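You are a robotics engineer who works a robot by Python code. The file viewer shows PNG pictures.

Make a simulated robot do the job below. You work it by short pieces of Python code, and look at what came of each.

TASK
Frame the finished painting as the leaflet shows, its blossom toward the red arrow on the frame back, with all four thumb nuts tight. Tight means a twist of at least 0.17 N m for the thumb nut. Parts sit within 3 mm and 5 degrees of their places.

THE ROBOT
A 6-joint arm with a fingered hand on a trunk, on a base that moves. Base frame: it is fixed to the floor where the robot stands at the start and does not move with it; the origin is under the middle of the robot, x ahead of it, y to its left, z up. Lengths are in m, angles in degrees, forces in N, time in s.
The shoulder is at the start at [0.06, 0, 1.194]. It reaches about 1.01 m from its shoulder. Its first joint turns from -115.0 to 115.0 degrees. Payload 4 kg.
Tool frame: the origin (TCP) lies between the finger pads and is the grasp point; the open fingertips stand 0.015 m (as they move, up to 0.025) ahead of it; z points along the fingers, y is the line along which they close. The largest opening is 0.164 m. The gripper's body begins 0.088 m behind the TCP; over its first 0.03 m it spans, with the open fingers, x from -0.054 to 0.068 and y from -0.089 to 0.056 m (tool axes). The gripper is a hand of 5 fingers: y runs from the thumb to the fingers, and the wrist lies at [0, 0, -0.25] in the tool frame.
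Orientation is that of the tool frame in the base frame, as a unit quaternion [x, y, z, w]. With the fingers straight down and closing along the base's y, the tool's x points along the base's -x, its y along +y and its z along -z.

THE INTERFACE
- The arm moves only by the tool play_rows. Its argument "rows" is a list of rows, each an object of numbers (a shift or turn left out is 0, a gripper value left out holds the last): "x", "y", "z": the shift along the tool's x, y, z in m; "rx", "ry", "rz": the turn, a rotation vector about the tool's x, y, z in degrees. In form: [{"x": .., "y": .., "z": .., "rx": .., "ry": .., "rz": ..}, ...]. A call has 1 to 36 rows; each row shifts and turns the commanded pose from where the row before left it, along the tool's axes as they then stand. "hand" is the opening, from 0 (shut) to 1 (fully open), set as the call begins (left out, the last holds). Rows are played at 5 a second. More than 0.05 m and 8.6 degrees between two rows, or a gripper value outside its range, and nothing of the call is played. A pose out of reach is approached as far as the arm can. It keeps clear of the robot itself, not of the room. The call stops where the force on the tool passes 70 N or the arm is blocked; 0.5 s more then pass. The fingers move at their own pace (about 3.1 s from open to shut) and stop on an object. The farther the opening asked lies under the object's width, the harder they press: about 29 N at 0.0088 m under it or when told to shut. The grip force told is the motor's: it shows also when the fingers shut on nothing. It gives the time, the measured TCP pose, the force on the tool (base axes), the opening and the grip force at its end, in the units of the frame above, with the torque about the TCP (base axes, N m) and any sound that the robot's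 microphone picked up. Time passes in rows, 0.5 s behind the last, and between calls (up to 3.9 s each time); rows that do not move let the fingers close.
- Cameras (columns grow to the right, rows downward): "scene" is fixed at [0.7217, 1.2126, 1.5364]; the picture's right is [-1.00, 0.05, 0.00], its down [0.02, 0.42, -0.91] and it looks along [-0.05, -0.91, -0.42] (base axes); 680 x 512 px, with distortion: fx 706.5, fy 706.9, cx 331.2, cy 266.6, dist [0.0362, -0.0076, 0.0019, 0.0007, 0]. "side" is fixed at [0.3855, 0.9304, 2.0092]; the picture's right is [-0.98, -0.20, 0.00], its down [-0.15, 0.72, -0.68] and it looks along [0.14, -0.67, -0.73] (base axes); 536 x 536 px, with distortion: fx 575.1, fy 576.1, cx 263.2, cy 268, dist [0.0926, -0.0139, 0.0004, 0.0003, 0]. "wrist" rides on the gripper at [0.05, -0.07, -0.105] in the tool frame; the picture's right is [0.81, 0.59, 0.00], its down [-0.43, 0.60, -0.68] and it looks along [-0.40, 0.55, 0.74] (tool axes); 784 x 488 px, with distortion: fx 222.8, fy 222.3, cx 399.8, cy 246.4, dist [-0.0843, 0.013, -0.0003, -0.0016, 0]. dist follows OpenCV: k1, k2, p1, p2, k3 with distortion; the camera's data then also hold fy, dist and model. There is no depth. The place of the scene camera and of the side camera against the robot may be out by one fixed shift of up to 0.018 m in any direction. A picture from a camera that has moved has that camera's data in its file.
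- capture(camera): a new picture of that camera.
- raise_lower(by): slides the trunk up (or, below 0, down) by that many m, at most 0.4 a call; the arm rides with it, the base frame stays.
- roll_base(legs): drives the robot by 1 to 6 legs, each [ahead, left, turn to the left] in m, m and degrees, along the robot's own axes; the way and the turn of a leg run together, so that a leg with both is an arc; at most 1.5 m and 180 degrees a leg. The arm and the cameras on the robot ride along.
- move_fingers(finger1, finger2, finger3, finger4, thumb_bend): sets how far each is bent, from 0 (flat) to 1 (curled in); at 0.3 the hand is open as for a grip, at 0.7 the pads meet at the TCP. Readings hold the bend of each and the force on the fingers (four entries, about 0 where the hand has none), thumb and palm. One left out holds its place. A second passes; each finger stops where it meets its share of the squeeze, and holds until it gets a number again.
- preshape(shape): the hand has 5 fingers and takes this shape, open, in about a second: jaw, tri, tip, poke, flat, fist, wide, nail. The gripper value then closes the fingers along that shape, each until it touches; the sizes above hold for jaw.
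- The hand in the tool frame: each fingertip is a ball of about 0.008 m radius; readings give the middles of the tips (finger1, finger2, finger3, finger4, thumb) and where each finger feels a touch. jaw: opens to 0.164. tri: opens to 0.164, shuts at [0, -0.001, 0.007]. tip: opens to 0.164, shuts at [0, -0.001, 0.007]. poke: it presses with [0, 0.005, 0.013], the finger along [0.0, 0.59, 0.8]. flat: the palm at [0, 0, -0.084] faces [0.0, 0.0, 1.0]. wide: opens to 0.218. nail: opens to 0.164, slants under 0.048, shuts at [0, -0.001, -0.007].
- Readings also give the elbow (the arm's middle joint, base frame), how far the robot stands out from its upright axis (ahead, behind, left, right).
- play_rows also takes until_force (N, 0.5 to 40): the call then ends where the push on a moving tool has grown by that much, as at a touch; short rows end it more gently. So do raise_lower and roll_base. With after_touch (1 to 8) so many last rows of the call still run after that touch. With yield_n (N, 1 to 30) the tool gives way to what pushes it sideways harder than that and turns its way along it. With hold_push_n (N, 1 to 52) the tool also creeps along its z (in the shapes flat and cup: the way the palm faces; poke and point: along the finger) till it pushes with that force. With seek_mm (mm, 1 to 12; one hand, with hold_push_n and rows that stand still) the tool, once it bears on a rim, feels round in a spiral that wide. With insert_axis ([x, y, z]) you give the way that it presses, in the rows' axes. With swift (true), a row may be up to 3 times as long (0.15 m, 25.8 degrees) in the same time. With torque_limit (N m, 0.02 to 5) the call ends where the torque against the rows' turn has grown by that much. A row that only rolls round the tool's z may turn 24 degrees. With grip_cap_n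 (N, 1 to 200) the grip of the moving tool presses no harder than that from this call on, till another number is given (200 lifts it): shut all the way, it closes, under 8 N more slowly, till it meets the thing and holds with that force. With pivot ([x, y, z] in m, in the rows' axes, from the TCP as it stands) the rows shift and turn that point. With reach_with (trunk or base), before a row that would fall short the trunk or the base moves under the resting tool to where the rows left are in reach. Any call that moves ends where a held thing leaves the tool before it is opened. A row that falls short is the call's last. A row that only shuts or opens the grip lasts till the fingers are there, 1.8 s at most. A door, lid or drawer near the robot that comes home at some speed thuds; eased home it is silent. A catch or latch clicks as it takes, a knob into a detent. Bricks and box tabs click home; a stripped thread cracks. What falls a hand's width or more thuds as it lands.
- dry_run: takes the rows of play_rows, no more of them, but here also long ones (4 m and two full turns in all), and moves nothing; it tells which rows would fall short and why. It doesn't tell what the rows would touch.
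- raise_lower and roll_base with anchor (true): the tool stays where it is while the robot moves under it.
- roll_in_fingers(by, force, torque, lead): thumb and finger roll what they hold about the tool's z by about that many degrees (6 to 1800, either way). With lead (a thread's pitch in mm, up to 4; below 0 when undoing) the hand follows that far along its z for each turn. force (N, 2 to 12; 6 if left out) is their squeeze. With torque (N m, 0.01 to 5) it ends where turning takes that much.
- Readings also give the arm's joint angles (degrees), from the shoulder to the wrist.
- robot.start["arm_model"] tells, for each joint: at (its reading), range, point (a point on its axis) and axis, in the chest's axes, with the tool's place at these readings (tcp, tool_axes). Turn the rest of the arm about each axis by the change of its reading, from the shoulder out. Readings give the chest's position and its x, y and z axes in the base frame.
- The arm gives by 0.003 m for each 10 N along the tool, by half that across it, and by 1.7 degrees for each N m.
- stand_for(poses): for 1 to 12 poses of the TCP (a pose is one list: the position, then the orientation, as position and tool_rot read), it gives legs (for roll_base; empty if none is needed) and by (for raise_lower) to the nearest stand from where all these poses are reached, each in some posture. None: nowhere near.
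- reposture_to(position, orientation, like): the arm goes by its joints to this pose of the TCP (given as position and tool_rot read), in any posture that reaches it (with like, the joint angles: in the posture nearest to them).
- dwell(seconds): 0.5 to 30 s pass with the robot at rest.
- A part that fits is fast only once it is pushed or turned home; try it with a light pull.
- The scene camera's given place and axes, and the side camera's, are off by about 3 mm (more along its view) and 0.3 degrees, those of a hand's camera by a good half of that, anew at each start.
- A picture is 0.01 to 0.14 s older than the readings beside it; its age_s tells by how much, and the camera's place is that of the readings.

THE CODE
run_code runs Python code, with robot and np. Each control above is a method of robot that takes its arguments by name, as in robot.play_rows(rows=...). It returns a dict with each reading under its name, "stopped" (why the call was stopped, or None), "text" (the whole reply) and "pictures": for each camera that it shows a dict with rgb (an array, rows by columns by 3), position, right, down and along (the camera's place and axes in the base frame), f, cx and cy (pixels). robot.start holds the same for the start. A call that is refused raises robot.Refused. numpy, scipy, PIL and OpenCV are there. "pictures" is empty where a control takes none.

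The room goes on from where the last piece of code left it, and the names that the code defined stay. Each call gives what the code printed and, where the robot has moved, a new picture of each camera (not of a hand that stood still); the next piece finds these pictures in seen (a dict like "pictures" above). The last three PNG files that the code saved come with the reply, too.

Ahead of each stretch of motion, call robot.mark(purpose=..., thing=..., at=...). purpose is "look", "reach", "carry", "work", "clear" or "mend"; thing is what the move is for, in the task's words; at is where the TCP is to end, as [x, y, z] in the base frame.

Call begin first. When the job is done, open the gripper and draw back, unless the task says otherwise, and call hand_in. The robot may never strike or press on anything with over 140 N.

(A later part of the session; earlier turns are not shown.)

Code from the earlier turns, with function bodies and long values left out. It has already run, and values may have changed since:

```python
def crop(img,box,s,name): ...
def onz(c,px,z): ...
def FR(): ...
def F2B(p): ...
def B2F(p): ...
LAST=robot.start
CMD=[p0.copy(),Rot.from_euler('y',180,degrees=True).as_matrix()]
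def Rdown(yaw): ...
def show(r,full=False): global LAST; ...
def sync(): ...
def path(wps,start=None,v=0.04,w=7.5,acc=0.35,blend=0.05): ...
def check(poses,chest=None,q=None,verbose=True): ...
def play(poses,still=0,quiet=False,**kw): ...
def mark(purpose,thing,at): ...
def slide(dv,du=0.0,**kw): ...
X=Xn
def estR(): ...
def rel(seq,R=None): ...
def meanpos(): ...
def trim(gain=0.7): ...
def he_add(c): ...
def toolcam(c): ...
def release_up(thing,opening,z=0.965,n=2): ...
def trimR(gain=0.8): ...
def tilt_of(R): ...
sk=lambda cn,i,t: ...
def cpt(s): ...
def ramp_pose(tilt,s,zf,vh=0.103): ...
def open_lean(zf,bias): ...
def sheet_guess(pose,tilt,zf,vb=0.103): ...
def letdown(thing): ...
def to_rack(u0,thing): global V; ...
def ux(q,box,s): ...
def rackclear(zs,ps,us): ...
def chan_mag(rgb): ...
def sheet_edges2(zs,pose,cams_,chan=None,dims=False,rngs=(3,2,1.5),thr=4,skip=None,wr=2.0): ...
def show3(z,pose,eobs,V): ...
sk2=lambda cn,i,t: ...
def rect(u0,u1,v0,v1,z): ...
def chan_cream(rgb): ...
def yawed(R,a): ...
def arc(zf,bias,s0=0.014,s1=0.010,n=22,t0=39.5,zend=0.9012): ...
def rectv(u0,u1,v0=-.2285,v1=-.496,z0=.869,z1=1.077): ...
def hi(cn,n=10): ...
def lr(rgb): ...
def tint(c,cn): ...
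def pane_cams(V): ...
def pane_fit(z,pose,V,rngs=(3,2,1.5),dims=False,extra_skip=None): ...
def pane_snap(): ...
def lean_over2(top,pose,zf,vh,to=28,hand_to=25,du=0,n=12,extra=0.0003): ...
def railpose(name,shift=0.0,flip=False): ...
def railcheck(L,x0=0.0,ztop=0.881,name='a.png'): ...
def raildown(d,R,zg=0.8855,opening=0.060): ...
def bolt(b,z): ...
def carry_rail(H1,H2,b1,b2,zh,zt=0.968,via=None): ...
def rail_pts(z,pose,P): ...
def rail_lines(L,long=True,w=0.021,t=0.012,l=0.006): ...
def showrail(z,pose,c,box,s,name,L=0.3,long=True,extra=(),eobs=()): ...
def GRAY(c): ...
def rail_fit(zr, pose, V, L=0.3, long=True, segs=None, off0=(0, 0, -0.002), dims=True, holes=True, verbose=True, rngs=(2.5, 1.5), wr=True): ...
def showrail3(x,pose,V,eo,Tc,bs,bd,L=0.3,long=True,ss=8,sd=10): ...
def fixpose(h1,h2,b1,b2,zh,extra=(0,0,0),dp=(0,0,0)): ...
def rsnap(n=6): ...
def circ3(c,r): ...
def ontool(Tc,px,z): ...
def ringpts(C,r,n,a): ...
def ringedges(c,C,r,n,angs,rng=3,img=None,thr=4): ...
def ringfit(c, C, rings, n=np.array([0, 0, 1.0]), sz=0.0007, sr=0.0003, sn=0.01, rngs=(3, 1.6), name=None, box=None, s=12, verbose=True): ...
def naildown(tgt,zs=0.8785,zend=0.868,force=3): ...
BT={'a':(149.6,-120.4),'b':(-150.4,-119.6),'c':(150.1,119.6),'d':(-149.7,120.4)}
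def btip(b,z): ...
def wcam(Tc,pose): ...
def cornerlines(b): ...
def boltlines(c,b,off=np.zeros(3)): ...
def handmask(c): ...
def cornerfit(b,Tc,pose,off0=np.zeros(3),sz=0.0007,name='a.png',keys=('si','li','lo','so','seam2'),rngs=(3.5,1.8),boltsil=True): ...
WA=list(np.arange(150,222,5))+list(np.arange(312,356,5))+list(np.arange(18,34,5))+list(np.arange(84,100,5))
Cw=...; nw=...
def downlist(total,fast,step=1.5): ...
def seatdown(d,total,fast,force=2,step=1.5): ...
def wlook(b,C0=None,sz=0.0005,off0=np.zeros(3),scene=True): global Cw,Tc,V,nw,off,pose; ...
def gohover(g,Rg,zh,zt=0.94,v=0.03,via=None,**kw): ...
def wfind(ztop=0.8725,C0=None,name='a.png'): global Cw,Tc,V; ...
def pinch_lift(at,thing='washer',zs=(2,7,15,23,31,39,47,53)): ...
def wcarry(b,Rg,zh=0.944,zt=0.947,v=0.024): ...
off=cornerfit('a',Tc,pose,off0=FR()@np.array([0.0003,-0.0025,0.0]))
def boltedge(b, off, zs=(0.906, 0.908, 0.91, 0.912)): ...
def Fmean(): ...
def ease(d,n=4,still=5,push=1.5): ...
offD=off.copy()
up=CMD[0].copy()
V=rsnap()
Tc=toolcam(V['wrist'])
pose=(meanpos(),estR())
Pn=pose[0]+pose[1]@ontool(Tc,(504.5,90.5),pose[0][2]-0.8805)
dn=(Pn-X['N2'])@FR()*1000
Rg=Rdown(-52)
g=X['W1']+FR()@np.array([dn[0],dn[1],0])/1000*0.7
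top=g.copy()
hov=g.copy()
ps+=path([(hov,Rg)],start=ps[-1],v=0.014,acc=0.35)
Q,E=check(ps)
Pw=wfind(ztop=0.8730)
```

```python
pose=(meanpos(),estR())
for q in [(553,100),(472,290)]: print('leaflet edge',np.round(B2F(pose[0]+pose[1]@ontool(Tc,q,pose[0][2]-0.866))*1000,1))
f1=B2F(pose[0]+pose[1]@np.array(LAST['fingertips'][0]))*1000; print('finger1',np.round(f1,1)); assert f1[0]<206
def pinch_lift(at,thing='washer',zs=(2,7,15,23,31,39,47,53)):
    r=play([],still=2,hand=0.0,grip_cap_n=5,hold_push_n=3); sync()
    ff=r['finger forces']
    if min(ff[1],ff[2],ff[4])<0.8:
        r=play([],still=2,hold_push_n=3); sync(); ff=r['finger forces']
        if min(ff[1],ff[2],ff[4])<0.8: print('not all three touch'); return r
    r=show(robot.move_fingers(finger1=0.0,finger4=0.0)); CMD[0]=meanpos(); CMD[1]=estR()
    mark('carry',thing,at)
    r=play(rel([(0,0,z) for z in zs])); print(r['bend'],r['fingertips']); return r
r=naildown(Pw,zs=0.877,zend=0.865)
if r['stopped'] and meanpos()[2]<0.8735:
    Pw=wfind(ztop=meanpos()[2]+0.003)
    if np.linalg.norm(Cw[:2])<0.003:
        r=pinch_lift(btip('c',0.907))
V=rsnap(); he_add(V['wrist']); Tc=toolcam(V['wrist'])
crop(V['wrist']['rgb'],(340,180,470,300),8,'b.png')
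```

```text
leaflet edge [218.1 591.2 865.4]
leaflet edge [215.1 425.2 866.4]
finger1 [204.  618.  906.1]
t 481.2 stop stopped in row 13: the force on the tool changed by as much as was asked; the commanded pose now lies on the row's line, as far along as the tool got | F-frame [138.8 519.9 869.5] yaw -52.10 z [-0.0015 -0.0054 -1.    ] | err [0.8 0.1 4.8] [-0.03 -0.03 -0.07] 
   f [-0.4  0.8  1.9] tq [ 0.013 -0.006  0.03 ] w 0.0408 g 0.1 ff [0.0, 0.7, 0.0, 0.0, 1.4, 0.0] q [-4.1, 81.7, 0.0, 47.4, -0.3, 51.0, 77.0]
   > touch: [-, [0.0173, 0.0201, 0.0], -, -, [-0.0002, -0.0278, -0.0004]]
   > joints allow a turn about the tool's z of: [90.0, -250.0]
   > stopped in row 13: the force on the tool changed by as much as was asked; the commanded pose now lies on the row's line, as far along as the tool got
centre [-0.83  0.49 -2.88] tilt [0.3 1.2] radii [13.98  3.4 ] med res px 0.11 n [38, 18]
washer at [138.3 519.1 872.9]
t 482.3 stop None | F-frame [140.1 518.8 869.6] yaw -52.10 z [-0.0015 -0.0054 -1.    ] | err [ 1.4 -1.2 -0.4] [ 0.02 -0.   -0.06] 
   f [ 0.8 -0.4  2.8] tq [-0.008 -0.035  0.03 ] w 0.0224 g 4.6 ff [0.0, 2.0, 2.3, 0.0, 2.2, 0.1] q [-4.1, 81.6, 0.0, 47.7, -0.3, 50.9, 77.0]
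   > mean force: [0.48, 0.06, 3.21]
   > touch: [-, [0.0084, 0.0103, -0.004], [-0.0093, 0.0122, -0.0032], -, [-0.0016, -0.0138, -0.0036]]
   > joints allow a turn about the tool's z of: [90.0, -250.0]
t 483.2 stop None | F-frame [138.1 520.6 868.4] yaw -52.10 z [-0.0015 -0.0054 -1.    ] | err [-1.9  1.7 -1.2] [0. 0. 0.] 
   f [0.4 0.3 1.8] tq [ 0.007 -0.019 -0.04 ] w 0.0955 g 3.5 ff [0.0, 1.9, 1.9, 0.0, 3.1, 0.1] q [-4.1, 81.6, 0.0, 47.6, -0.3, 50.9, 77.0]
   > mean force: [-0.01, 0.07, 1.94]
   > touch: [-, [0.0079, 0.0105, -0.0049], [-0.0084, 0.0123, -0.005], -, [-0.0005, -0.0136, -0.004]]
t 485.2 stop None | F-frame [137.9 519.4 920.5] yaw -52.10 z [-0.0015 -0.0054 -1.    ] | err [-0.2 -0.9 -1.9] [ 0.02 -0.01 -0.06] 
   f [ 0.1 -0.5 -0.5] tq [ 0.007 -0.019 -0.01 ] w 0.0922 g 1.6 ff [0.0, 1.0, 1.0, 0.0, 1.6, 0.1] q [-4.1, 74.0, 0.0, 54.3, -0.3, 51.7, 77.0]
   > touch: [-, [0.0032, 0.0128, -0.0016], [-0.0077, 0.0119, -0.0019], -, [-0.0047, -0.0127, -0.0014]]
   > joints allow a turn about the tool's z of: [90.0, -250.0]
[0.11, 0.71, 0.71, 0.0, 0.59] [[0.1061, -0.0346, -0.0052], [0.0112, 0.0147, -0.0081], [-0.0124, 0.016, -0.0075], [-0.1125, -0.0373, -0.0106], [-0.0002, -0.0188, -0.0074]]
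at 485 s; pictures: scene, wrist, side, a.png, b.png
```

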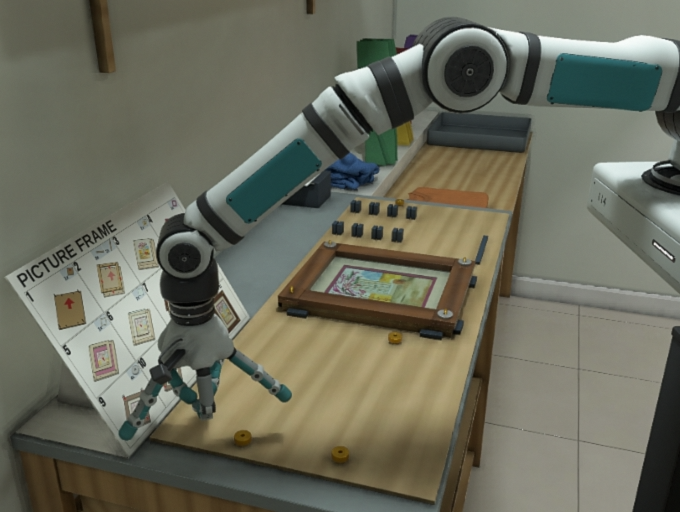

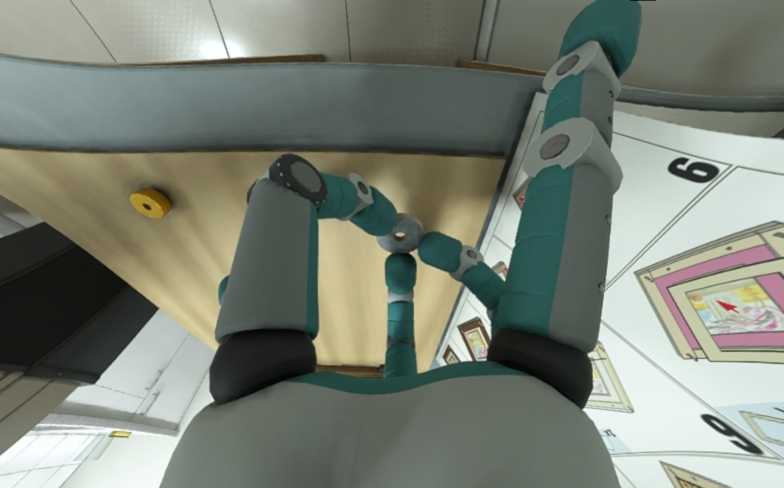

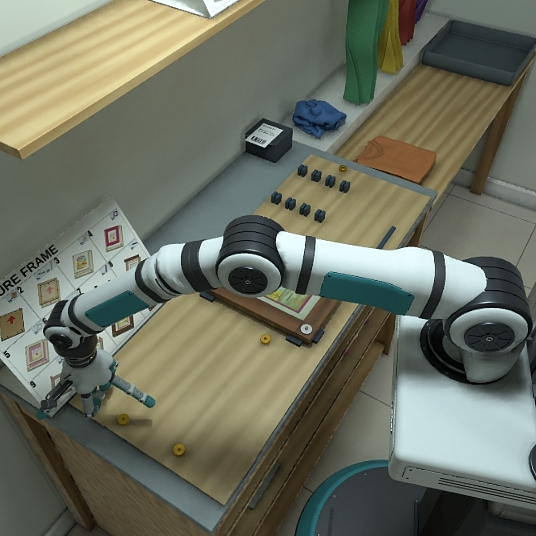

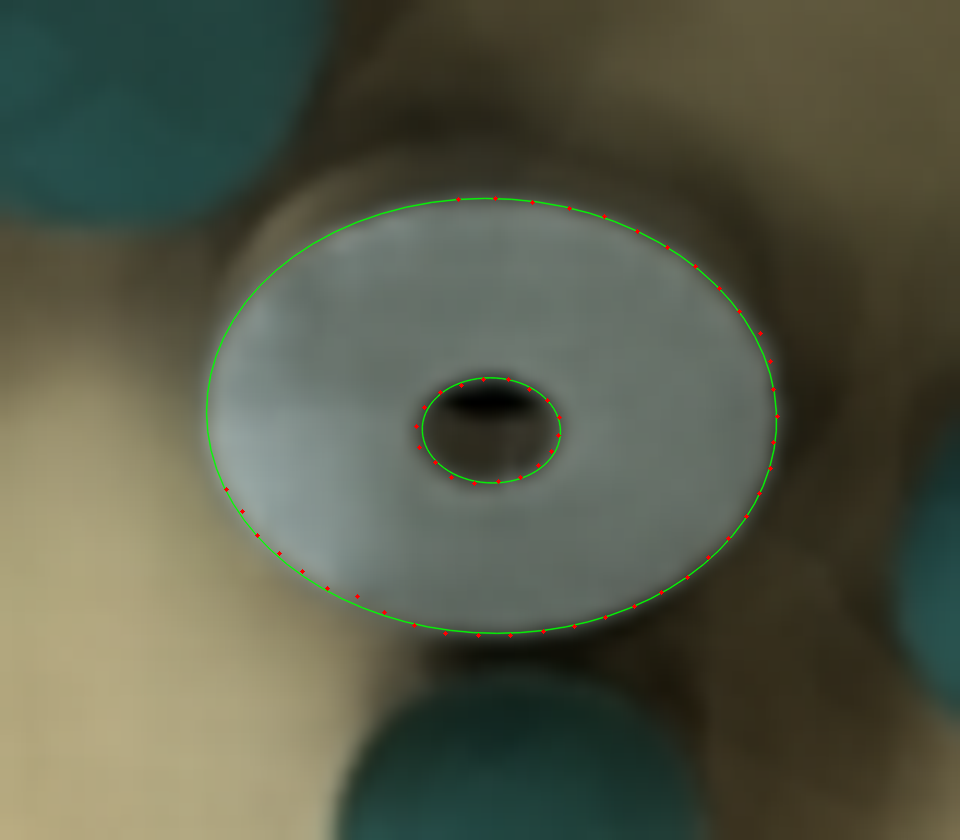

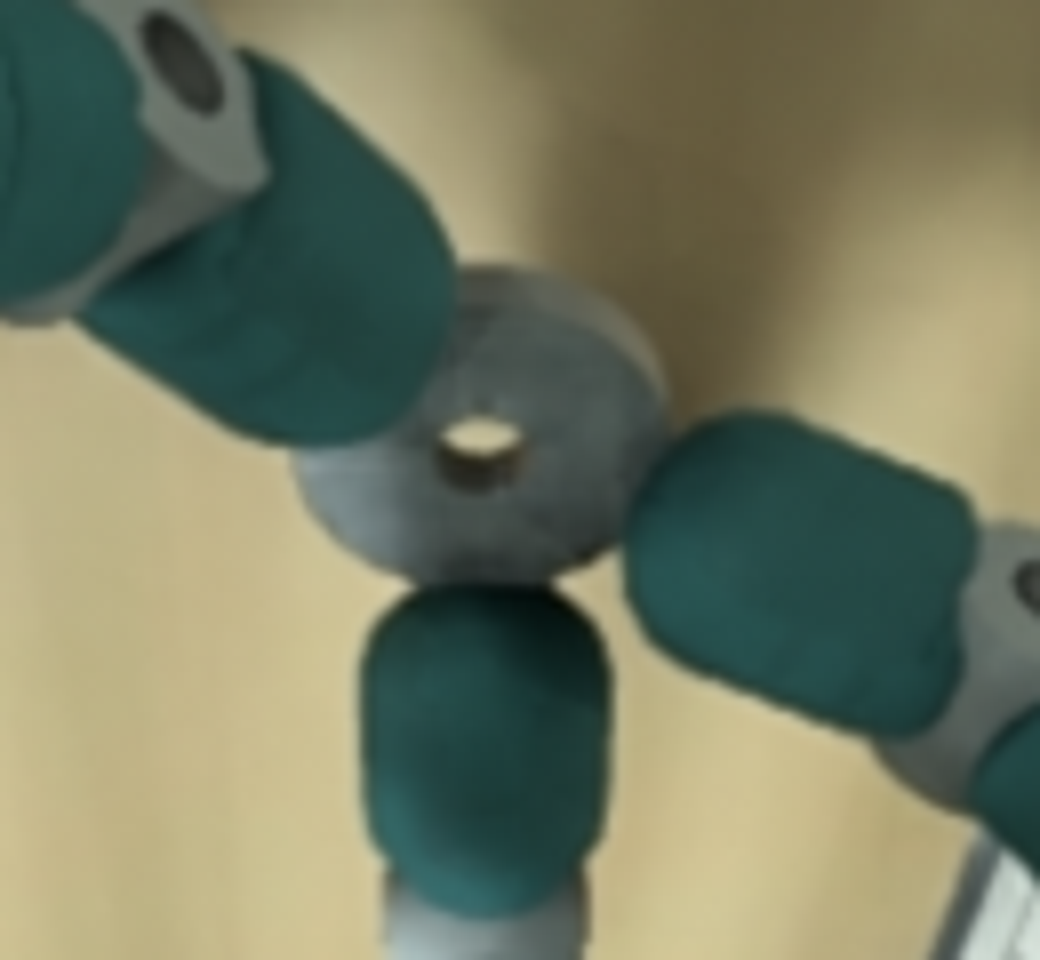

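```python
BT0=dict(BT)
BT['c']=(151.0,117.6)   # where the arm's own reading put the neighbouring bolts
r=wcarry('c',Rdown(-25),zh=0.945,zt=0.945,v=0.022)
BT.update(BT0)
d=wlook('c',C0=np.array([-0.0003,0.0,-0.0007]),off0=FR()@np.array([0.001,-0.002,0.0003]))
boltedge('c',off)
```

```text
ik: maxerr 0.000 min [-4. 62.  0. 55. -0. 43. 15.] max [31. 74.  0. 74.  0. 52. 77.] step [2. 2. 0. 3. 0. 1. 3.] n 24
t 491.0 stop None | F-frame [152.  116.7 943.2] yaw -24.82 z [-0.0027  0.0029 -1.    ] | err [ 1.  -0.9 -1.8] [0.17 0.16 0.18] 
   f [-0.5 -0.7 -0.4] tq [-0.004  0.009  0.02 ] w 0.0922 g 1.3 ff [0.0, 1.1, 0.9, 0.0, 1.4, 0.1] q [30.7, 64.5, 0.0, 70.0, 0.3, 45.4, 14.8]
   > touch: [-, [0.0044, 0.0132, -0.0006], [-0.0069, 0.0134, -0.0027], -, [-0.0041, -0.0123, -0.0022]]
   > joints allow a turn about the tool's z of: [150.0, -180.0]
frame offset F [-0.46  0.88  4.71] {'si': (19, np.float64(-0.32)), 'li': (3, np.float64(0.25)), 'lo': (23, np.float64(0.1)), 'so': (8, np.float64(-0.12))}
centre [ 0.01  0.56 -0.96] tilt [-0.2 -1. ] radii [14.07  3.38] med res px 0.14 n [32, 18]
washer top - bolt tip (F) [ 3.1  -4.46 22.95]
right edge off [-0.15 -0.15 -0.15 -0.15] dir F [0.88 0.48 0.  ]
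at 491 s; pictures: scene, wrist, side, a.png, b.png, c.png
```

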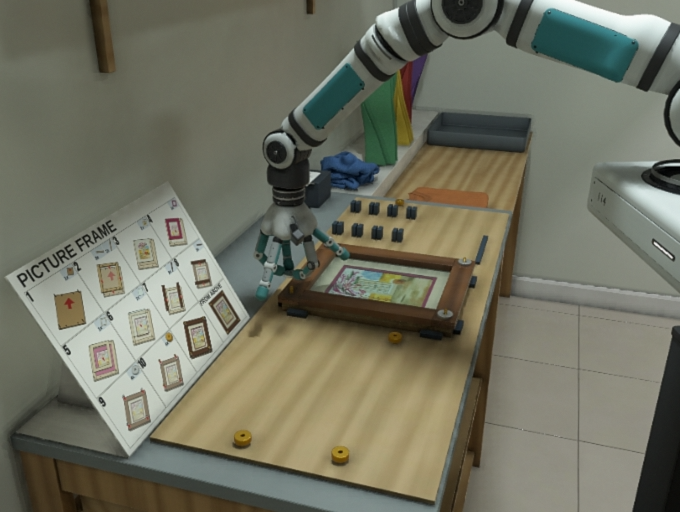

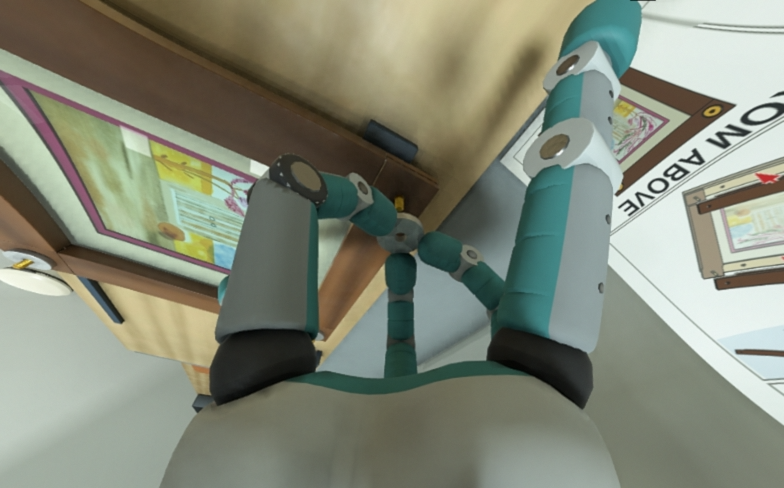

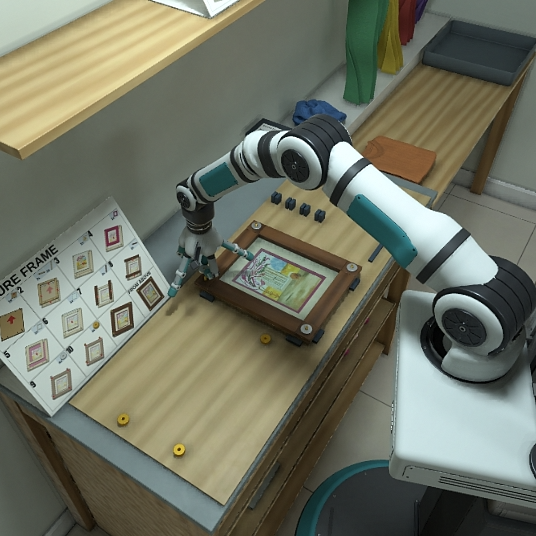

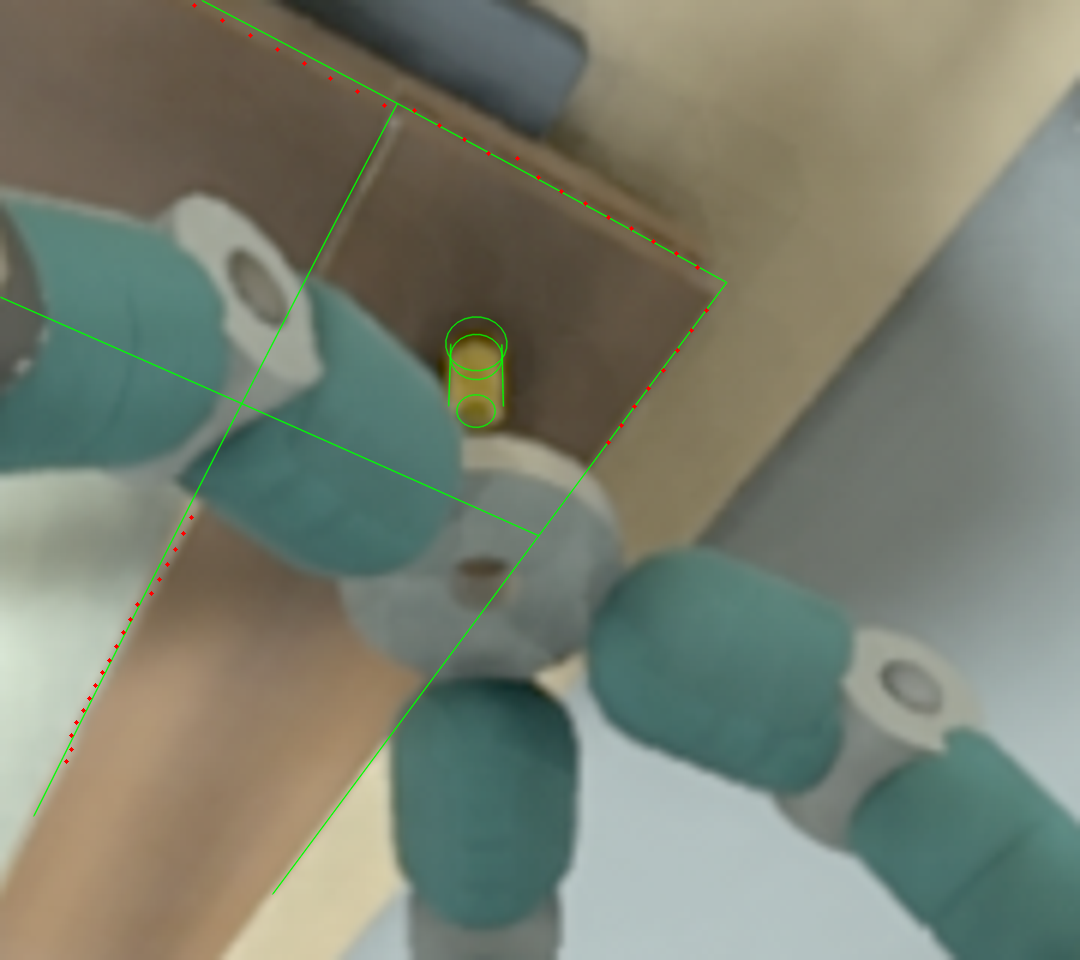

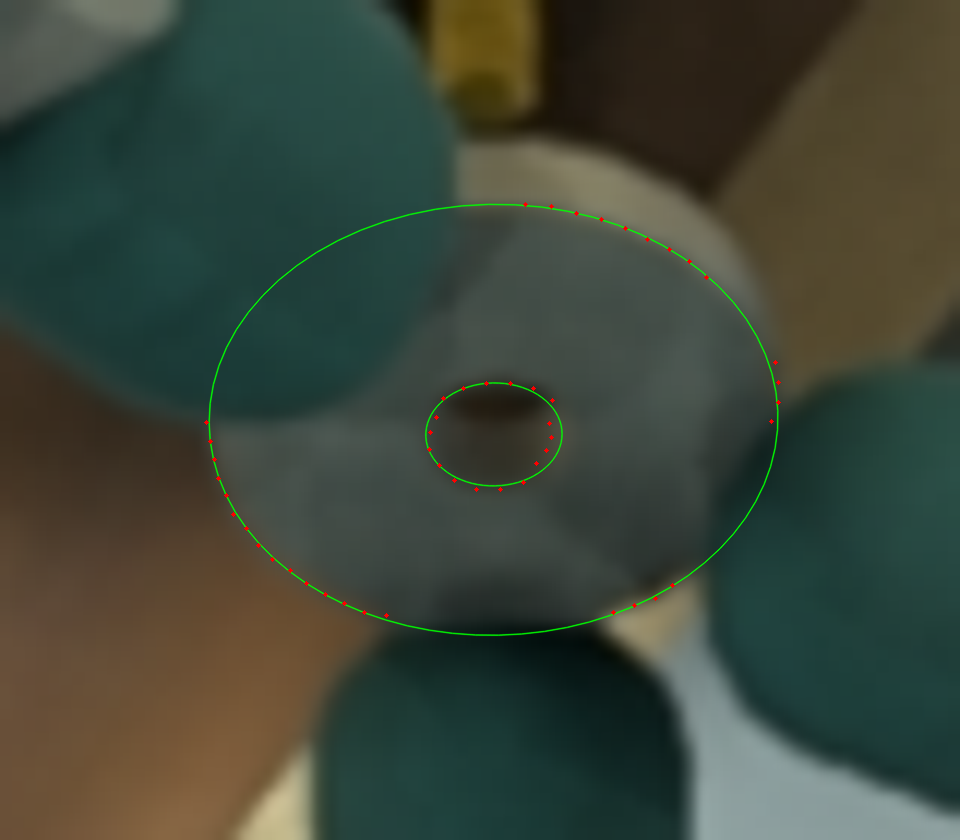

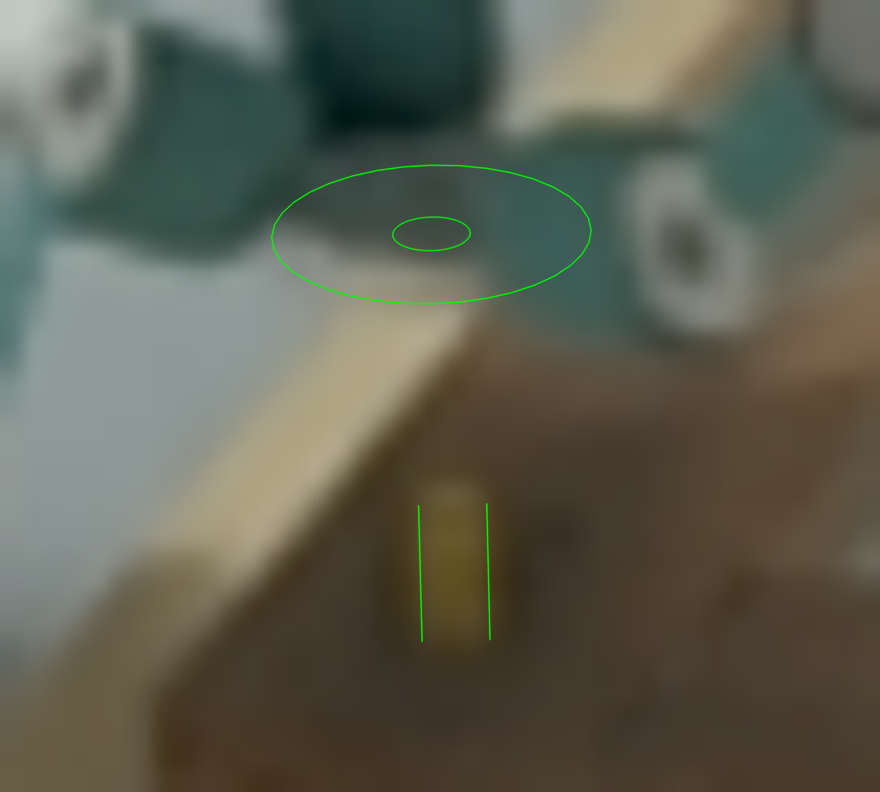

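```python
Wc=wcam(Tc,pose); qt=ux((476,413),(320,140,500,300),6)
Pt=onz(Wc,qt,0.9168); Pw=pose[0]+pose[1]@Cw
print('tip',np.round(B2F(Pt)*1000,1),'washer - tip',np.round((Pw-Pt)@FR()*1000,2))
ZR=0.9033
def boltlines(c,b,off=np.zeros(3)):
    P0=btip(b,ZR)+off; s=np.cross(P0-c['position'],[0,0,1.]); s/=np.linalg.norm(s); a=np.linspace(0,2*np.pi,25); n=np.array([0,0,1.])
    return [[P0+s*.003,P0+s*.003+[0,0,.0123]],[P0-s*.003,P0-s*.003+[0,0,.0123]],ringpts(P0,0.0036,n,a),ringpts(P0+[0,0,.0133],0.0021,n,a)]
def cornerlines(b):
    su=np.sign(BT[b][0]); sv=np.sign(BT[b][1]); o=np.array(BT[b])/1000
    P=lambda du,dv: F2B([o[0]+su*du/1000,o[1]+sv*dv/1000,ZR])
    return dict(si=(P(-21,-21),P(-21,-110)),li=(P(-21,-21),P(-130,-21)),so=(P(21,21),P(21,-110)),lo=(P(21,21),P(-130,21)),seam=(P(-21,-21),P(-21,21)),seam2=(P(-21,-21),P(21,-21)))
o0=Pt-btip('c',0.9168); o0[2]=0
off=cornerfit('c',Tc,pose,off0=o0,sz=0.00003,rngs=(2,1.5)); print(np.round((Pw-btip('c',0.9166)-off)@FR()*1000,2)); boltedge('c',off)
```

```text
tip [151.2 117.8 916.8] washer - tip [ 1.55 -1.74 27.36]
frame offset F [ 0.93 -1.88  0.  ] {'si': (19, np.float64(-0.58)), 'li': (2, np.float64(0.75)), 'lo': (24, np.float64(0.2)), 'so': (8, np.float64(-0.22))}
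[ 1.71 -1.7  27.56]
right edge off [0.1  0.1  0.05 0.  ] dir F [0.88 0.48 0.  ]
at 491 s; pictures: a.png
```

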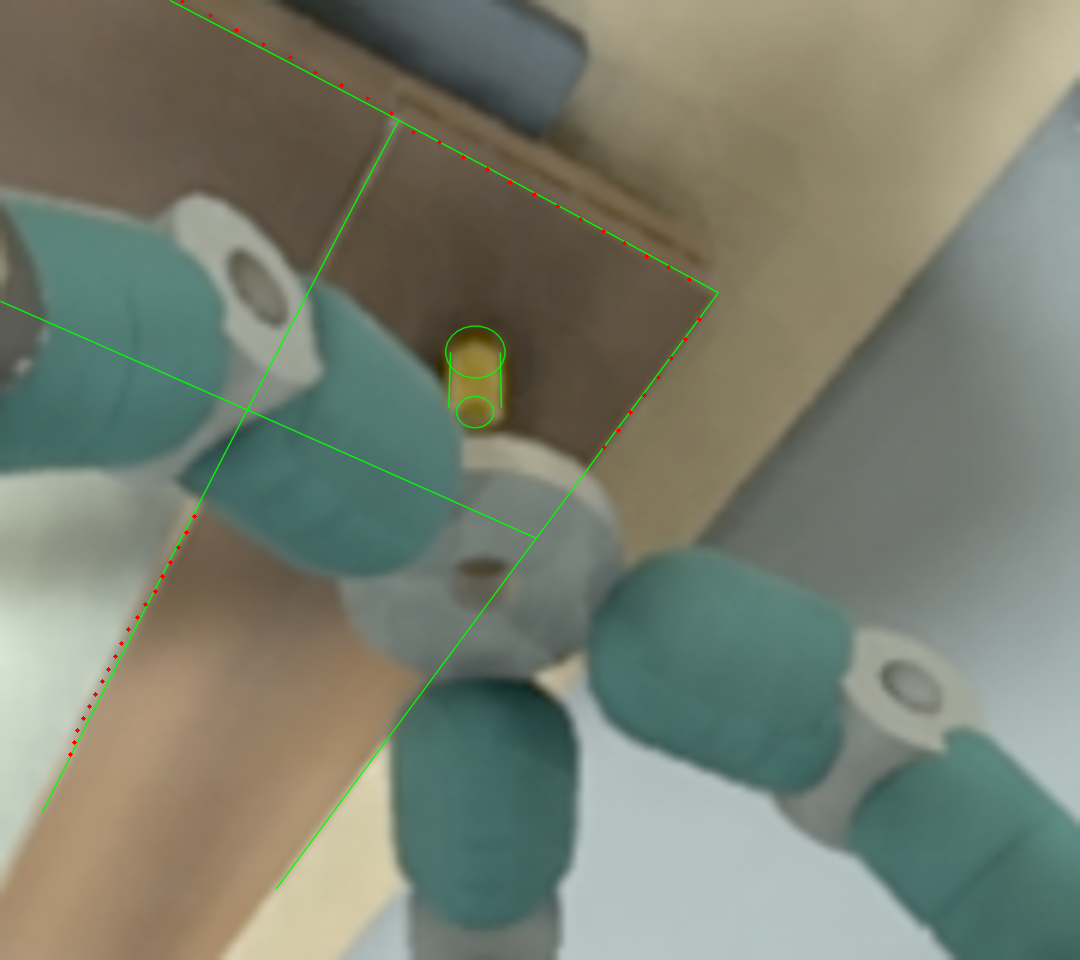

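```python
offC=off.copy()
r=seatdown((-1.65,1.8),42,19.5)
V=rsnap(); he_add(V['wrist']); Tc=toolcam(V['wrist']); pose=(meanpos(),estR())
def wlook2(b,off0,C0):
    global V,Tc,pose,off,Cw,nw
    V=rsnap(); Tc=toolcam(V['wrist']); pose=(meanpos(),estR())
    off=cornerfit(b,Tc,pose,off0=off0,sz=0.00003,name=None)
    Cw,nw,rw=ringfit(Tc,C0,[(0.014,0,WA)],rngs=(3,2.0,1.3),sr=0.0001,sz=0.0003,sn=0.03,name='b.png')
    d=(pose[0]+pose[1]@Cw-btip(b,0.9166)-off)@FR()*1000; print('washer top - bolt tip (F)',np.round(d,2)); return d
d=wlook2('c',offC,np.array([0,0.0003,-0.001]))
```

```text
t 493.6 stop stopped in row 10: the force on the tool changed by as much as was asked; the commanded pose now lies on the row's line, as far along as the tool got | F-frame [150.7 118.7 919. ] yaw -24.82 z [-0.0027  0.0029 -1.    ] | err [ 0.5  0.3 17.3] [0.02 0.1  0.1 ] 
   f [ 0.6 -2.4  0.6] tq [-0.019 -0.007  0.   ] w 0.092 g 2.6 ff [0.0, 0.9, 2.1, 0.0, 1.6, 0.0] q [30.5, 67.1, 0.0, 68.9, 0.3, 44.0, 15.0]
   > touch: [-, [0.0036, 0.0123, -0.0011], [-0.0074, 0.0131, -0.0025], -, [-0.0042, -0.0128, -0.0017]]
   > joints allow a turn about the tool's z of: [150.0, -180.0]
   > stopped in row 10: the force on the tool changed by as much as was asked; the commanded pose now lies on the row's line, as far along as the tool got
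TCP [150.6 118.5 919.4]
frame offset F [ 0.88 -1.62 -0.  ] {'si': (24, np.float64(-0.07)), 'li': (5, np.float64(0.39)), 'lo': (24, np.float64(0.92)), 'so': (5, np.float64(-0.02))}
centre [-0.21  0.73 -1.06] tilt [-0.7 -1.1] radii [14.16] med res px 0.09 n [32]
washer top - bolt tip (F) [ 0.2  -0.02  3.82]
at 494 s; pictures: scene, wrist, side, b.png
```

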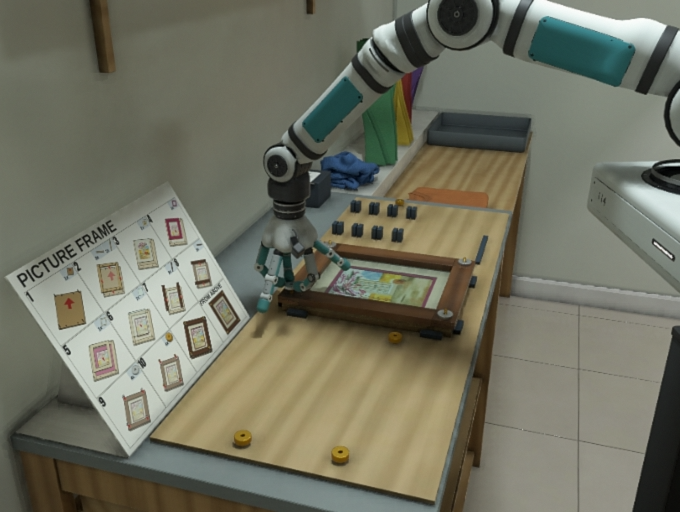

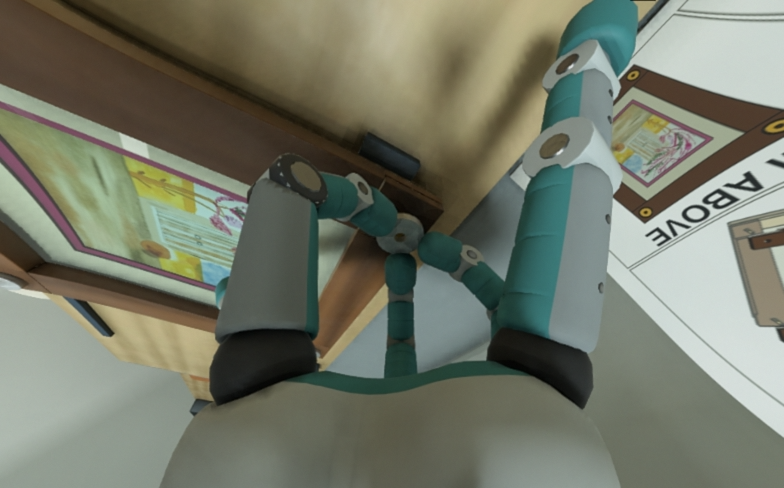

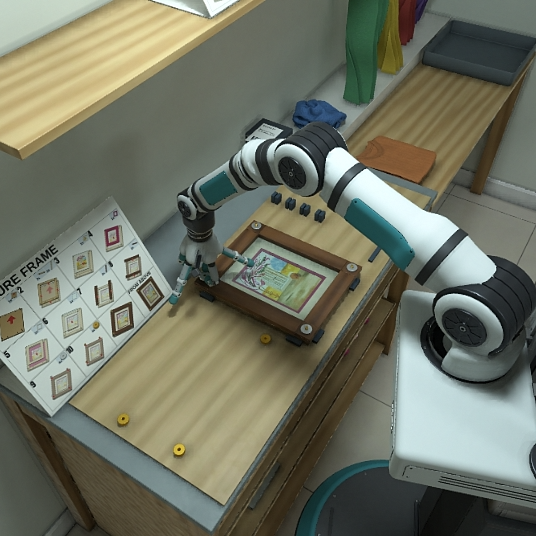

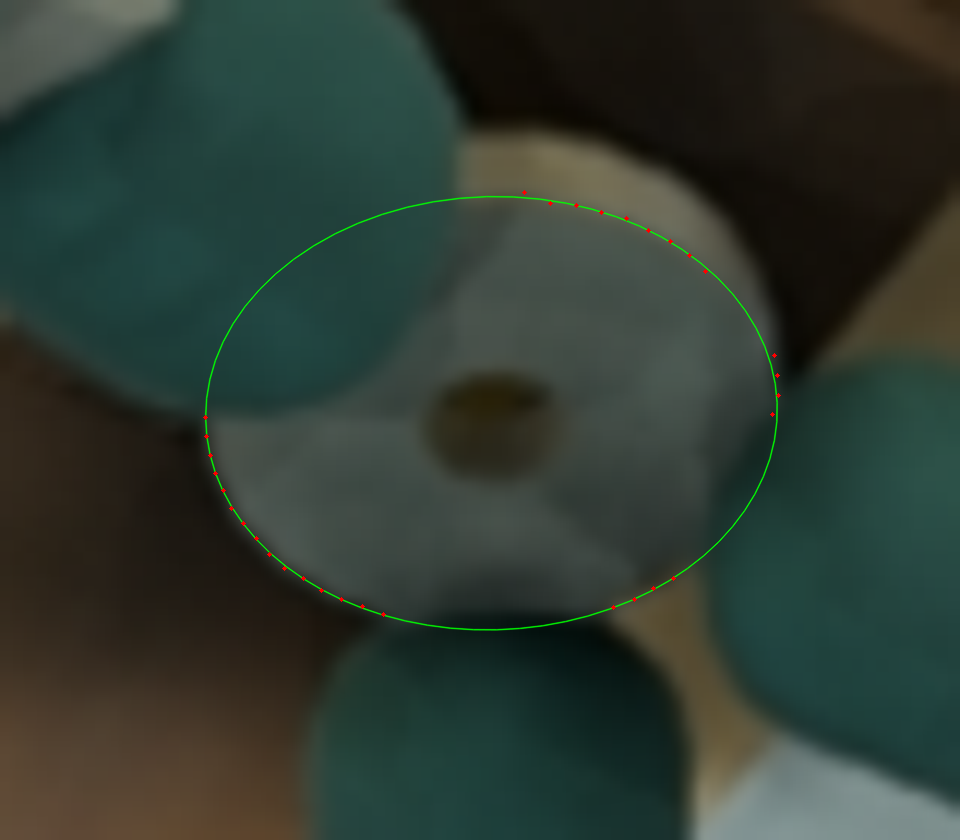

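```python
r=ease((0.25,-1.0),still=3)
if meanpos()[2]<0.9175 and Fmean()[2]<0.8:
    f=Fmean(); r=seatdown(tuple(np.clip(f[:2]*0.4,-0.5,0.5)),14,0)
d=wlook2('c',offC,np.array([0,0.0003,-0.001]))
```

```text
t 495.2 stop None | F-frame [150.4 118.1 916.8] yaw -24.82 z [-0.0027  0.0029 -1.    ] | err [-0.4  0.6 -2.6] [-0.02  0.04  0.08] 
   f [ 0.5  0.5 -0.6] tq [ 0.039 -0.017 -0.01 ] w 0.092 g 2.1 ff [0.0, 1.1, 1.5, 0.0, 1.6, 0.1] q [30.6, 67.4, 0.0, 68.7, 0.3, 43.8, 14.9]
   > mean force: [0.12, -0.42, -0.54]
   > touch: [-, [0.0037, 0.0137, -0.0009], [-0.0063, 0.0136, -0.0023], -, [-0.0041, -0.013, -0.0019]]
   > joints allow a turn about the tool's z of: [150.0, -180.0]
TCP [150.7 117.6 917.1] mean F [ 0.26 -0.35 -0.54]
t 497.6 stop stopped in row 9: the force on the tool changed by as much as was asked; the commanded pose now lies on the row's line, as far along as the tool got | F-frame [151.1 118.2 906.4] yaw -24.82 z [-0.0027  0.0029 -1.    ] | err [0.3 0.8 4.3] [-0.01  0.08  0.08] 
   f [-0.1 -0.7  0.9] tq [ 0.001 -0.032  0.05 ] w 0.092 g 2.3 ff [0.0, 1.3, 2.0, 0.0, 2.0, 0.1] q [30.6, 68.9, 0.0, 67.5, 0.3, 43.5, 14.9]
   > touch: [-, [0.0047, 0.0132, -0.0025], [-0.0078, 0.0129, -0.0023], -, [-0.0036, -0.0125, -0.0018]]
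   > joints allow a turn about the tool's z of: [150.0, -180.0]
   > stopped in row 9: the force on the tool changed by as much as was asked; the commanded pose now lies on the row's line, as far along as the tool got
TCP [151.5 117.6 906.6]
frame offset F [ 1.41 -2.6   0.  ] {'si': (24, np.float64(-0.07)), 'li': (9, np.float64(1.0)), 'lo': (16, np.float64(0.1)), 'so': (1, np.float64(-0.43)), 'seam2': (5, np.float64(-0.6))}
centre [-0.22  0.65 -1.05] tilt [-0.8 -0.2] radii [14.24] med res px 0.1 n [32]
washer top - bolt tip (F) [ 0.46  0.14 -8.93]
at 498 s; pictures: scene, wrist, side, b.png
```

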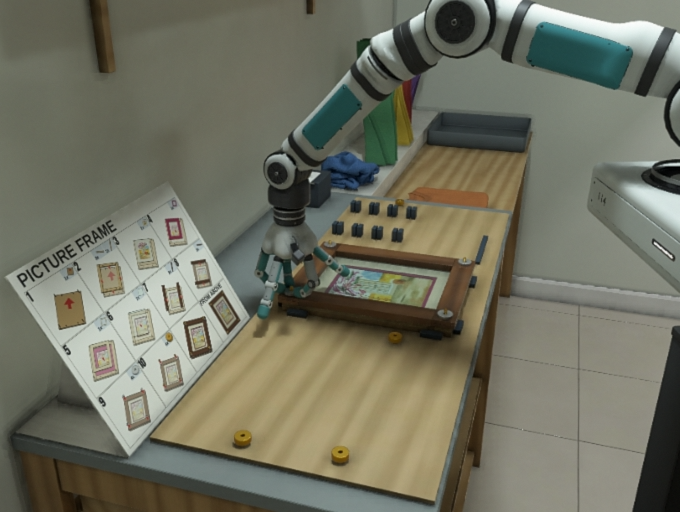

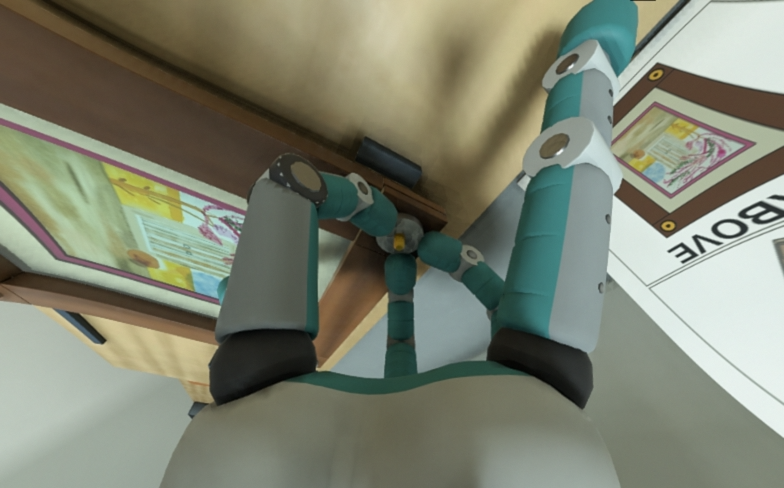

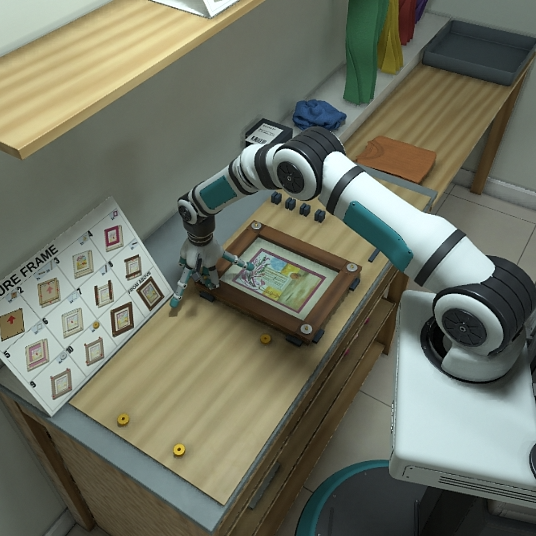

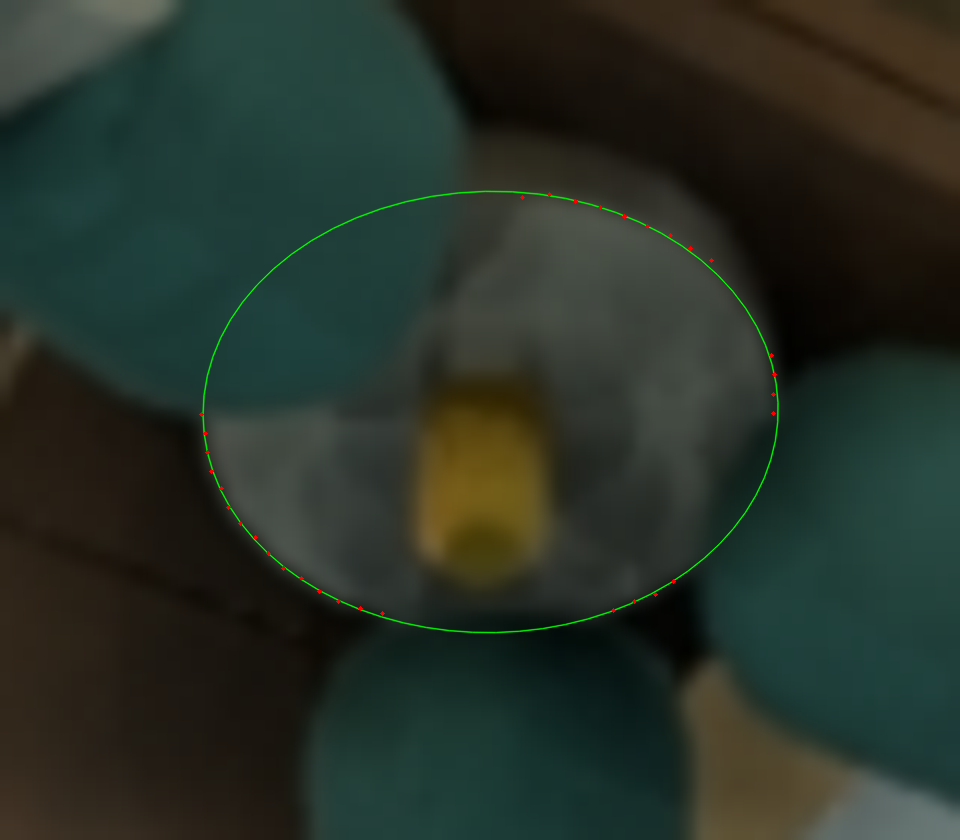

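```python
release_up('washer',0.041,z=0.955,n=2)
up=CMD[0]+FR()@np.array([-0.004,0.01,0]); up[2]=0.955
r=play(path([(CMD[0]+[0,0,0.028],CMD[1]),(up,CMD[1])],v=0.02,acc=0.35,blend=0.01))
r=show(robot.preshape(shape='tip')); print(r['fingertips'])
g=X['N1']+FR()@np.array([0.0015,-0.0005,0]); g[2]=0.885; Rg=Rdown(-25)
mark('reach','thumb nut',g)
top=g.copy(); top[2]=0.945; hov=g.copy(); hov[2]=0.912
ps=path([(top,Rg)],v=0.028,w=7,acc=0.25); ps+=path([(hov,Rg)],start=ps[-1],v=0.016,acc=0.35); Q,E=check(ps); assert E.max()<0.05
r=play(ps,still=1,hand=0.038/0.164); trim(); trimR(); print(r['fingertips'])
V=rsnap(); he_add(V['wrist']); Tc=toolcam(V['wrist']); pose=(meanpos(),estR())
crop(V['wrist']['rgb'],(330,150,480,280),7,'a.png'); crop(V['scene']['rgb'],(170,350,320,470),7,'b.png')
```

```text
t 499.1 stop None | F-frame [151.1 118.4 906.1] yaw -24.82 z [-0.0027  0.0029 -1.    ] | err [-0.3  0.8 -0.5] [-0.01  0.09  0.08] 
   f [-0.2 -0.3 -0.3] tq [-0.029  0.021 -0.01 ] w 0.0406 g 0.0 ff [0.0, 0.0, 0.0, 0.0, 0.0, 0.0] q [30.6, 69.0, 0.0, 67.5, 0.3, 43.5, 14.9]
   > mean force: [0.01, -0.09, 0.52]
   > joints allow a turn about the tool's z of: [150.0, -180.0]
t 500.6 stop None | F-frame [144.6 128.5 954.2] yaw -24.82 z [-0.0027  0.0029 -1.    ] | err [-2.9  0.9 -0.8] [-0.01  0.09  0.08] 
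   f [-0.9  0.1 -0.4] tq [-0.034 -0.024  0.02 ] w 0.0408 g 0.1 ff [0.0, 0.1, 0.0, 0.0, 0.0, 0.0] q [29.8, 61.9, 0.0, 73.2, 0.3, 44.8, 15.7]
   > joints allow a turn about the tool's z of: [150.0, -180.0]
t 501.5 stop None | F-frame [144.6 128.6 954.1] yaw -24.82 z [-0.0027  0.0029 -1.    ] | err [-2.8  1.  -0.9] [-0.01  0.09  0.08] 
   f [ 0.4  0.  -0.2] tq [ 0.048 -0.014  0.01 ] w 0.1542 g 0.1 ff [0.0, 0.1, 0.0, 0.1, 0.0, 0.0] q [29.8, 61.9, 0.0, 73.2, 0.3, 44.8, 15.7]
[[0.1136, -0.0374, -0.011], [0.0512, 0.071, 0.0076], [-0.0518, 0.0714, 0.0076], [-0.1105, -0.0358, -0.009], [0.0002, -0.0881, 0.0074]]
ik: maxerr 0.000 min [-7. 58.  0. 72. -0. 40. 16.] max [29. 66.  0. 82.  0. 45. 52.] step [3. 1. 0. 2. 0. 1. 3.] n 22
t 507.0 stop None | F-frame [ 75.9 520.6 912.3] yaw -24.82 z [ 0.0001  0.0028 -1.    ] | err [-0.1  1.4  0.3] [ 0.16 -0.01  0.18] 
   f [ 0.5 -0.7 -0.6] tq [ 0.048 -0.014 -0.02 ] w 0.039 g 0.0 ff [0.0, 0.1, 0.1, 0.1, 0.0, 0.0] q [-6.3, 66.0, 0.0, 72.5, 0.2, 41.3, 51.8]
   > joints allow a turn about the tool's z of: [120.0, -220.0]
[[0.1073, -0.0345, -0.0071], [0.0161, 0.0219, 0.0061], [-0.0163, 0.0222, 0.0063], [-0.1128, -0.0366, -0.0106], [0.0005, -0.0268, 0.0061]]
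at 507 s; pictures: scene, wrist, side, a.png, b.png
```

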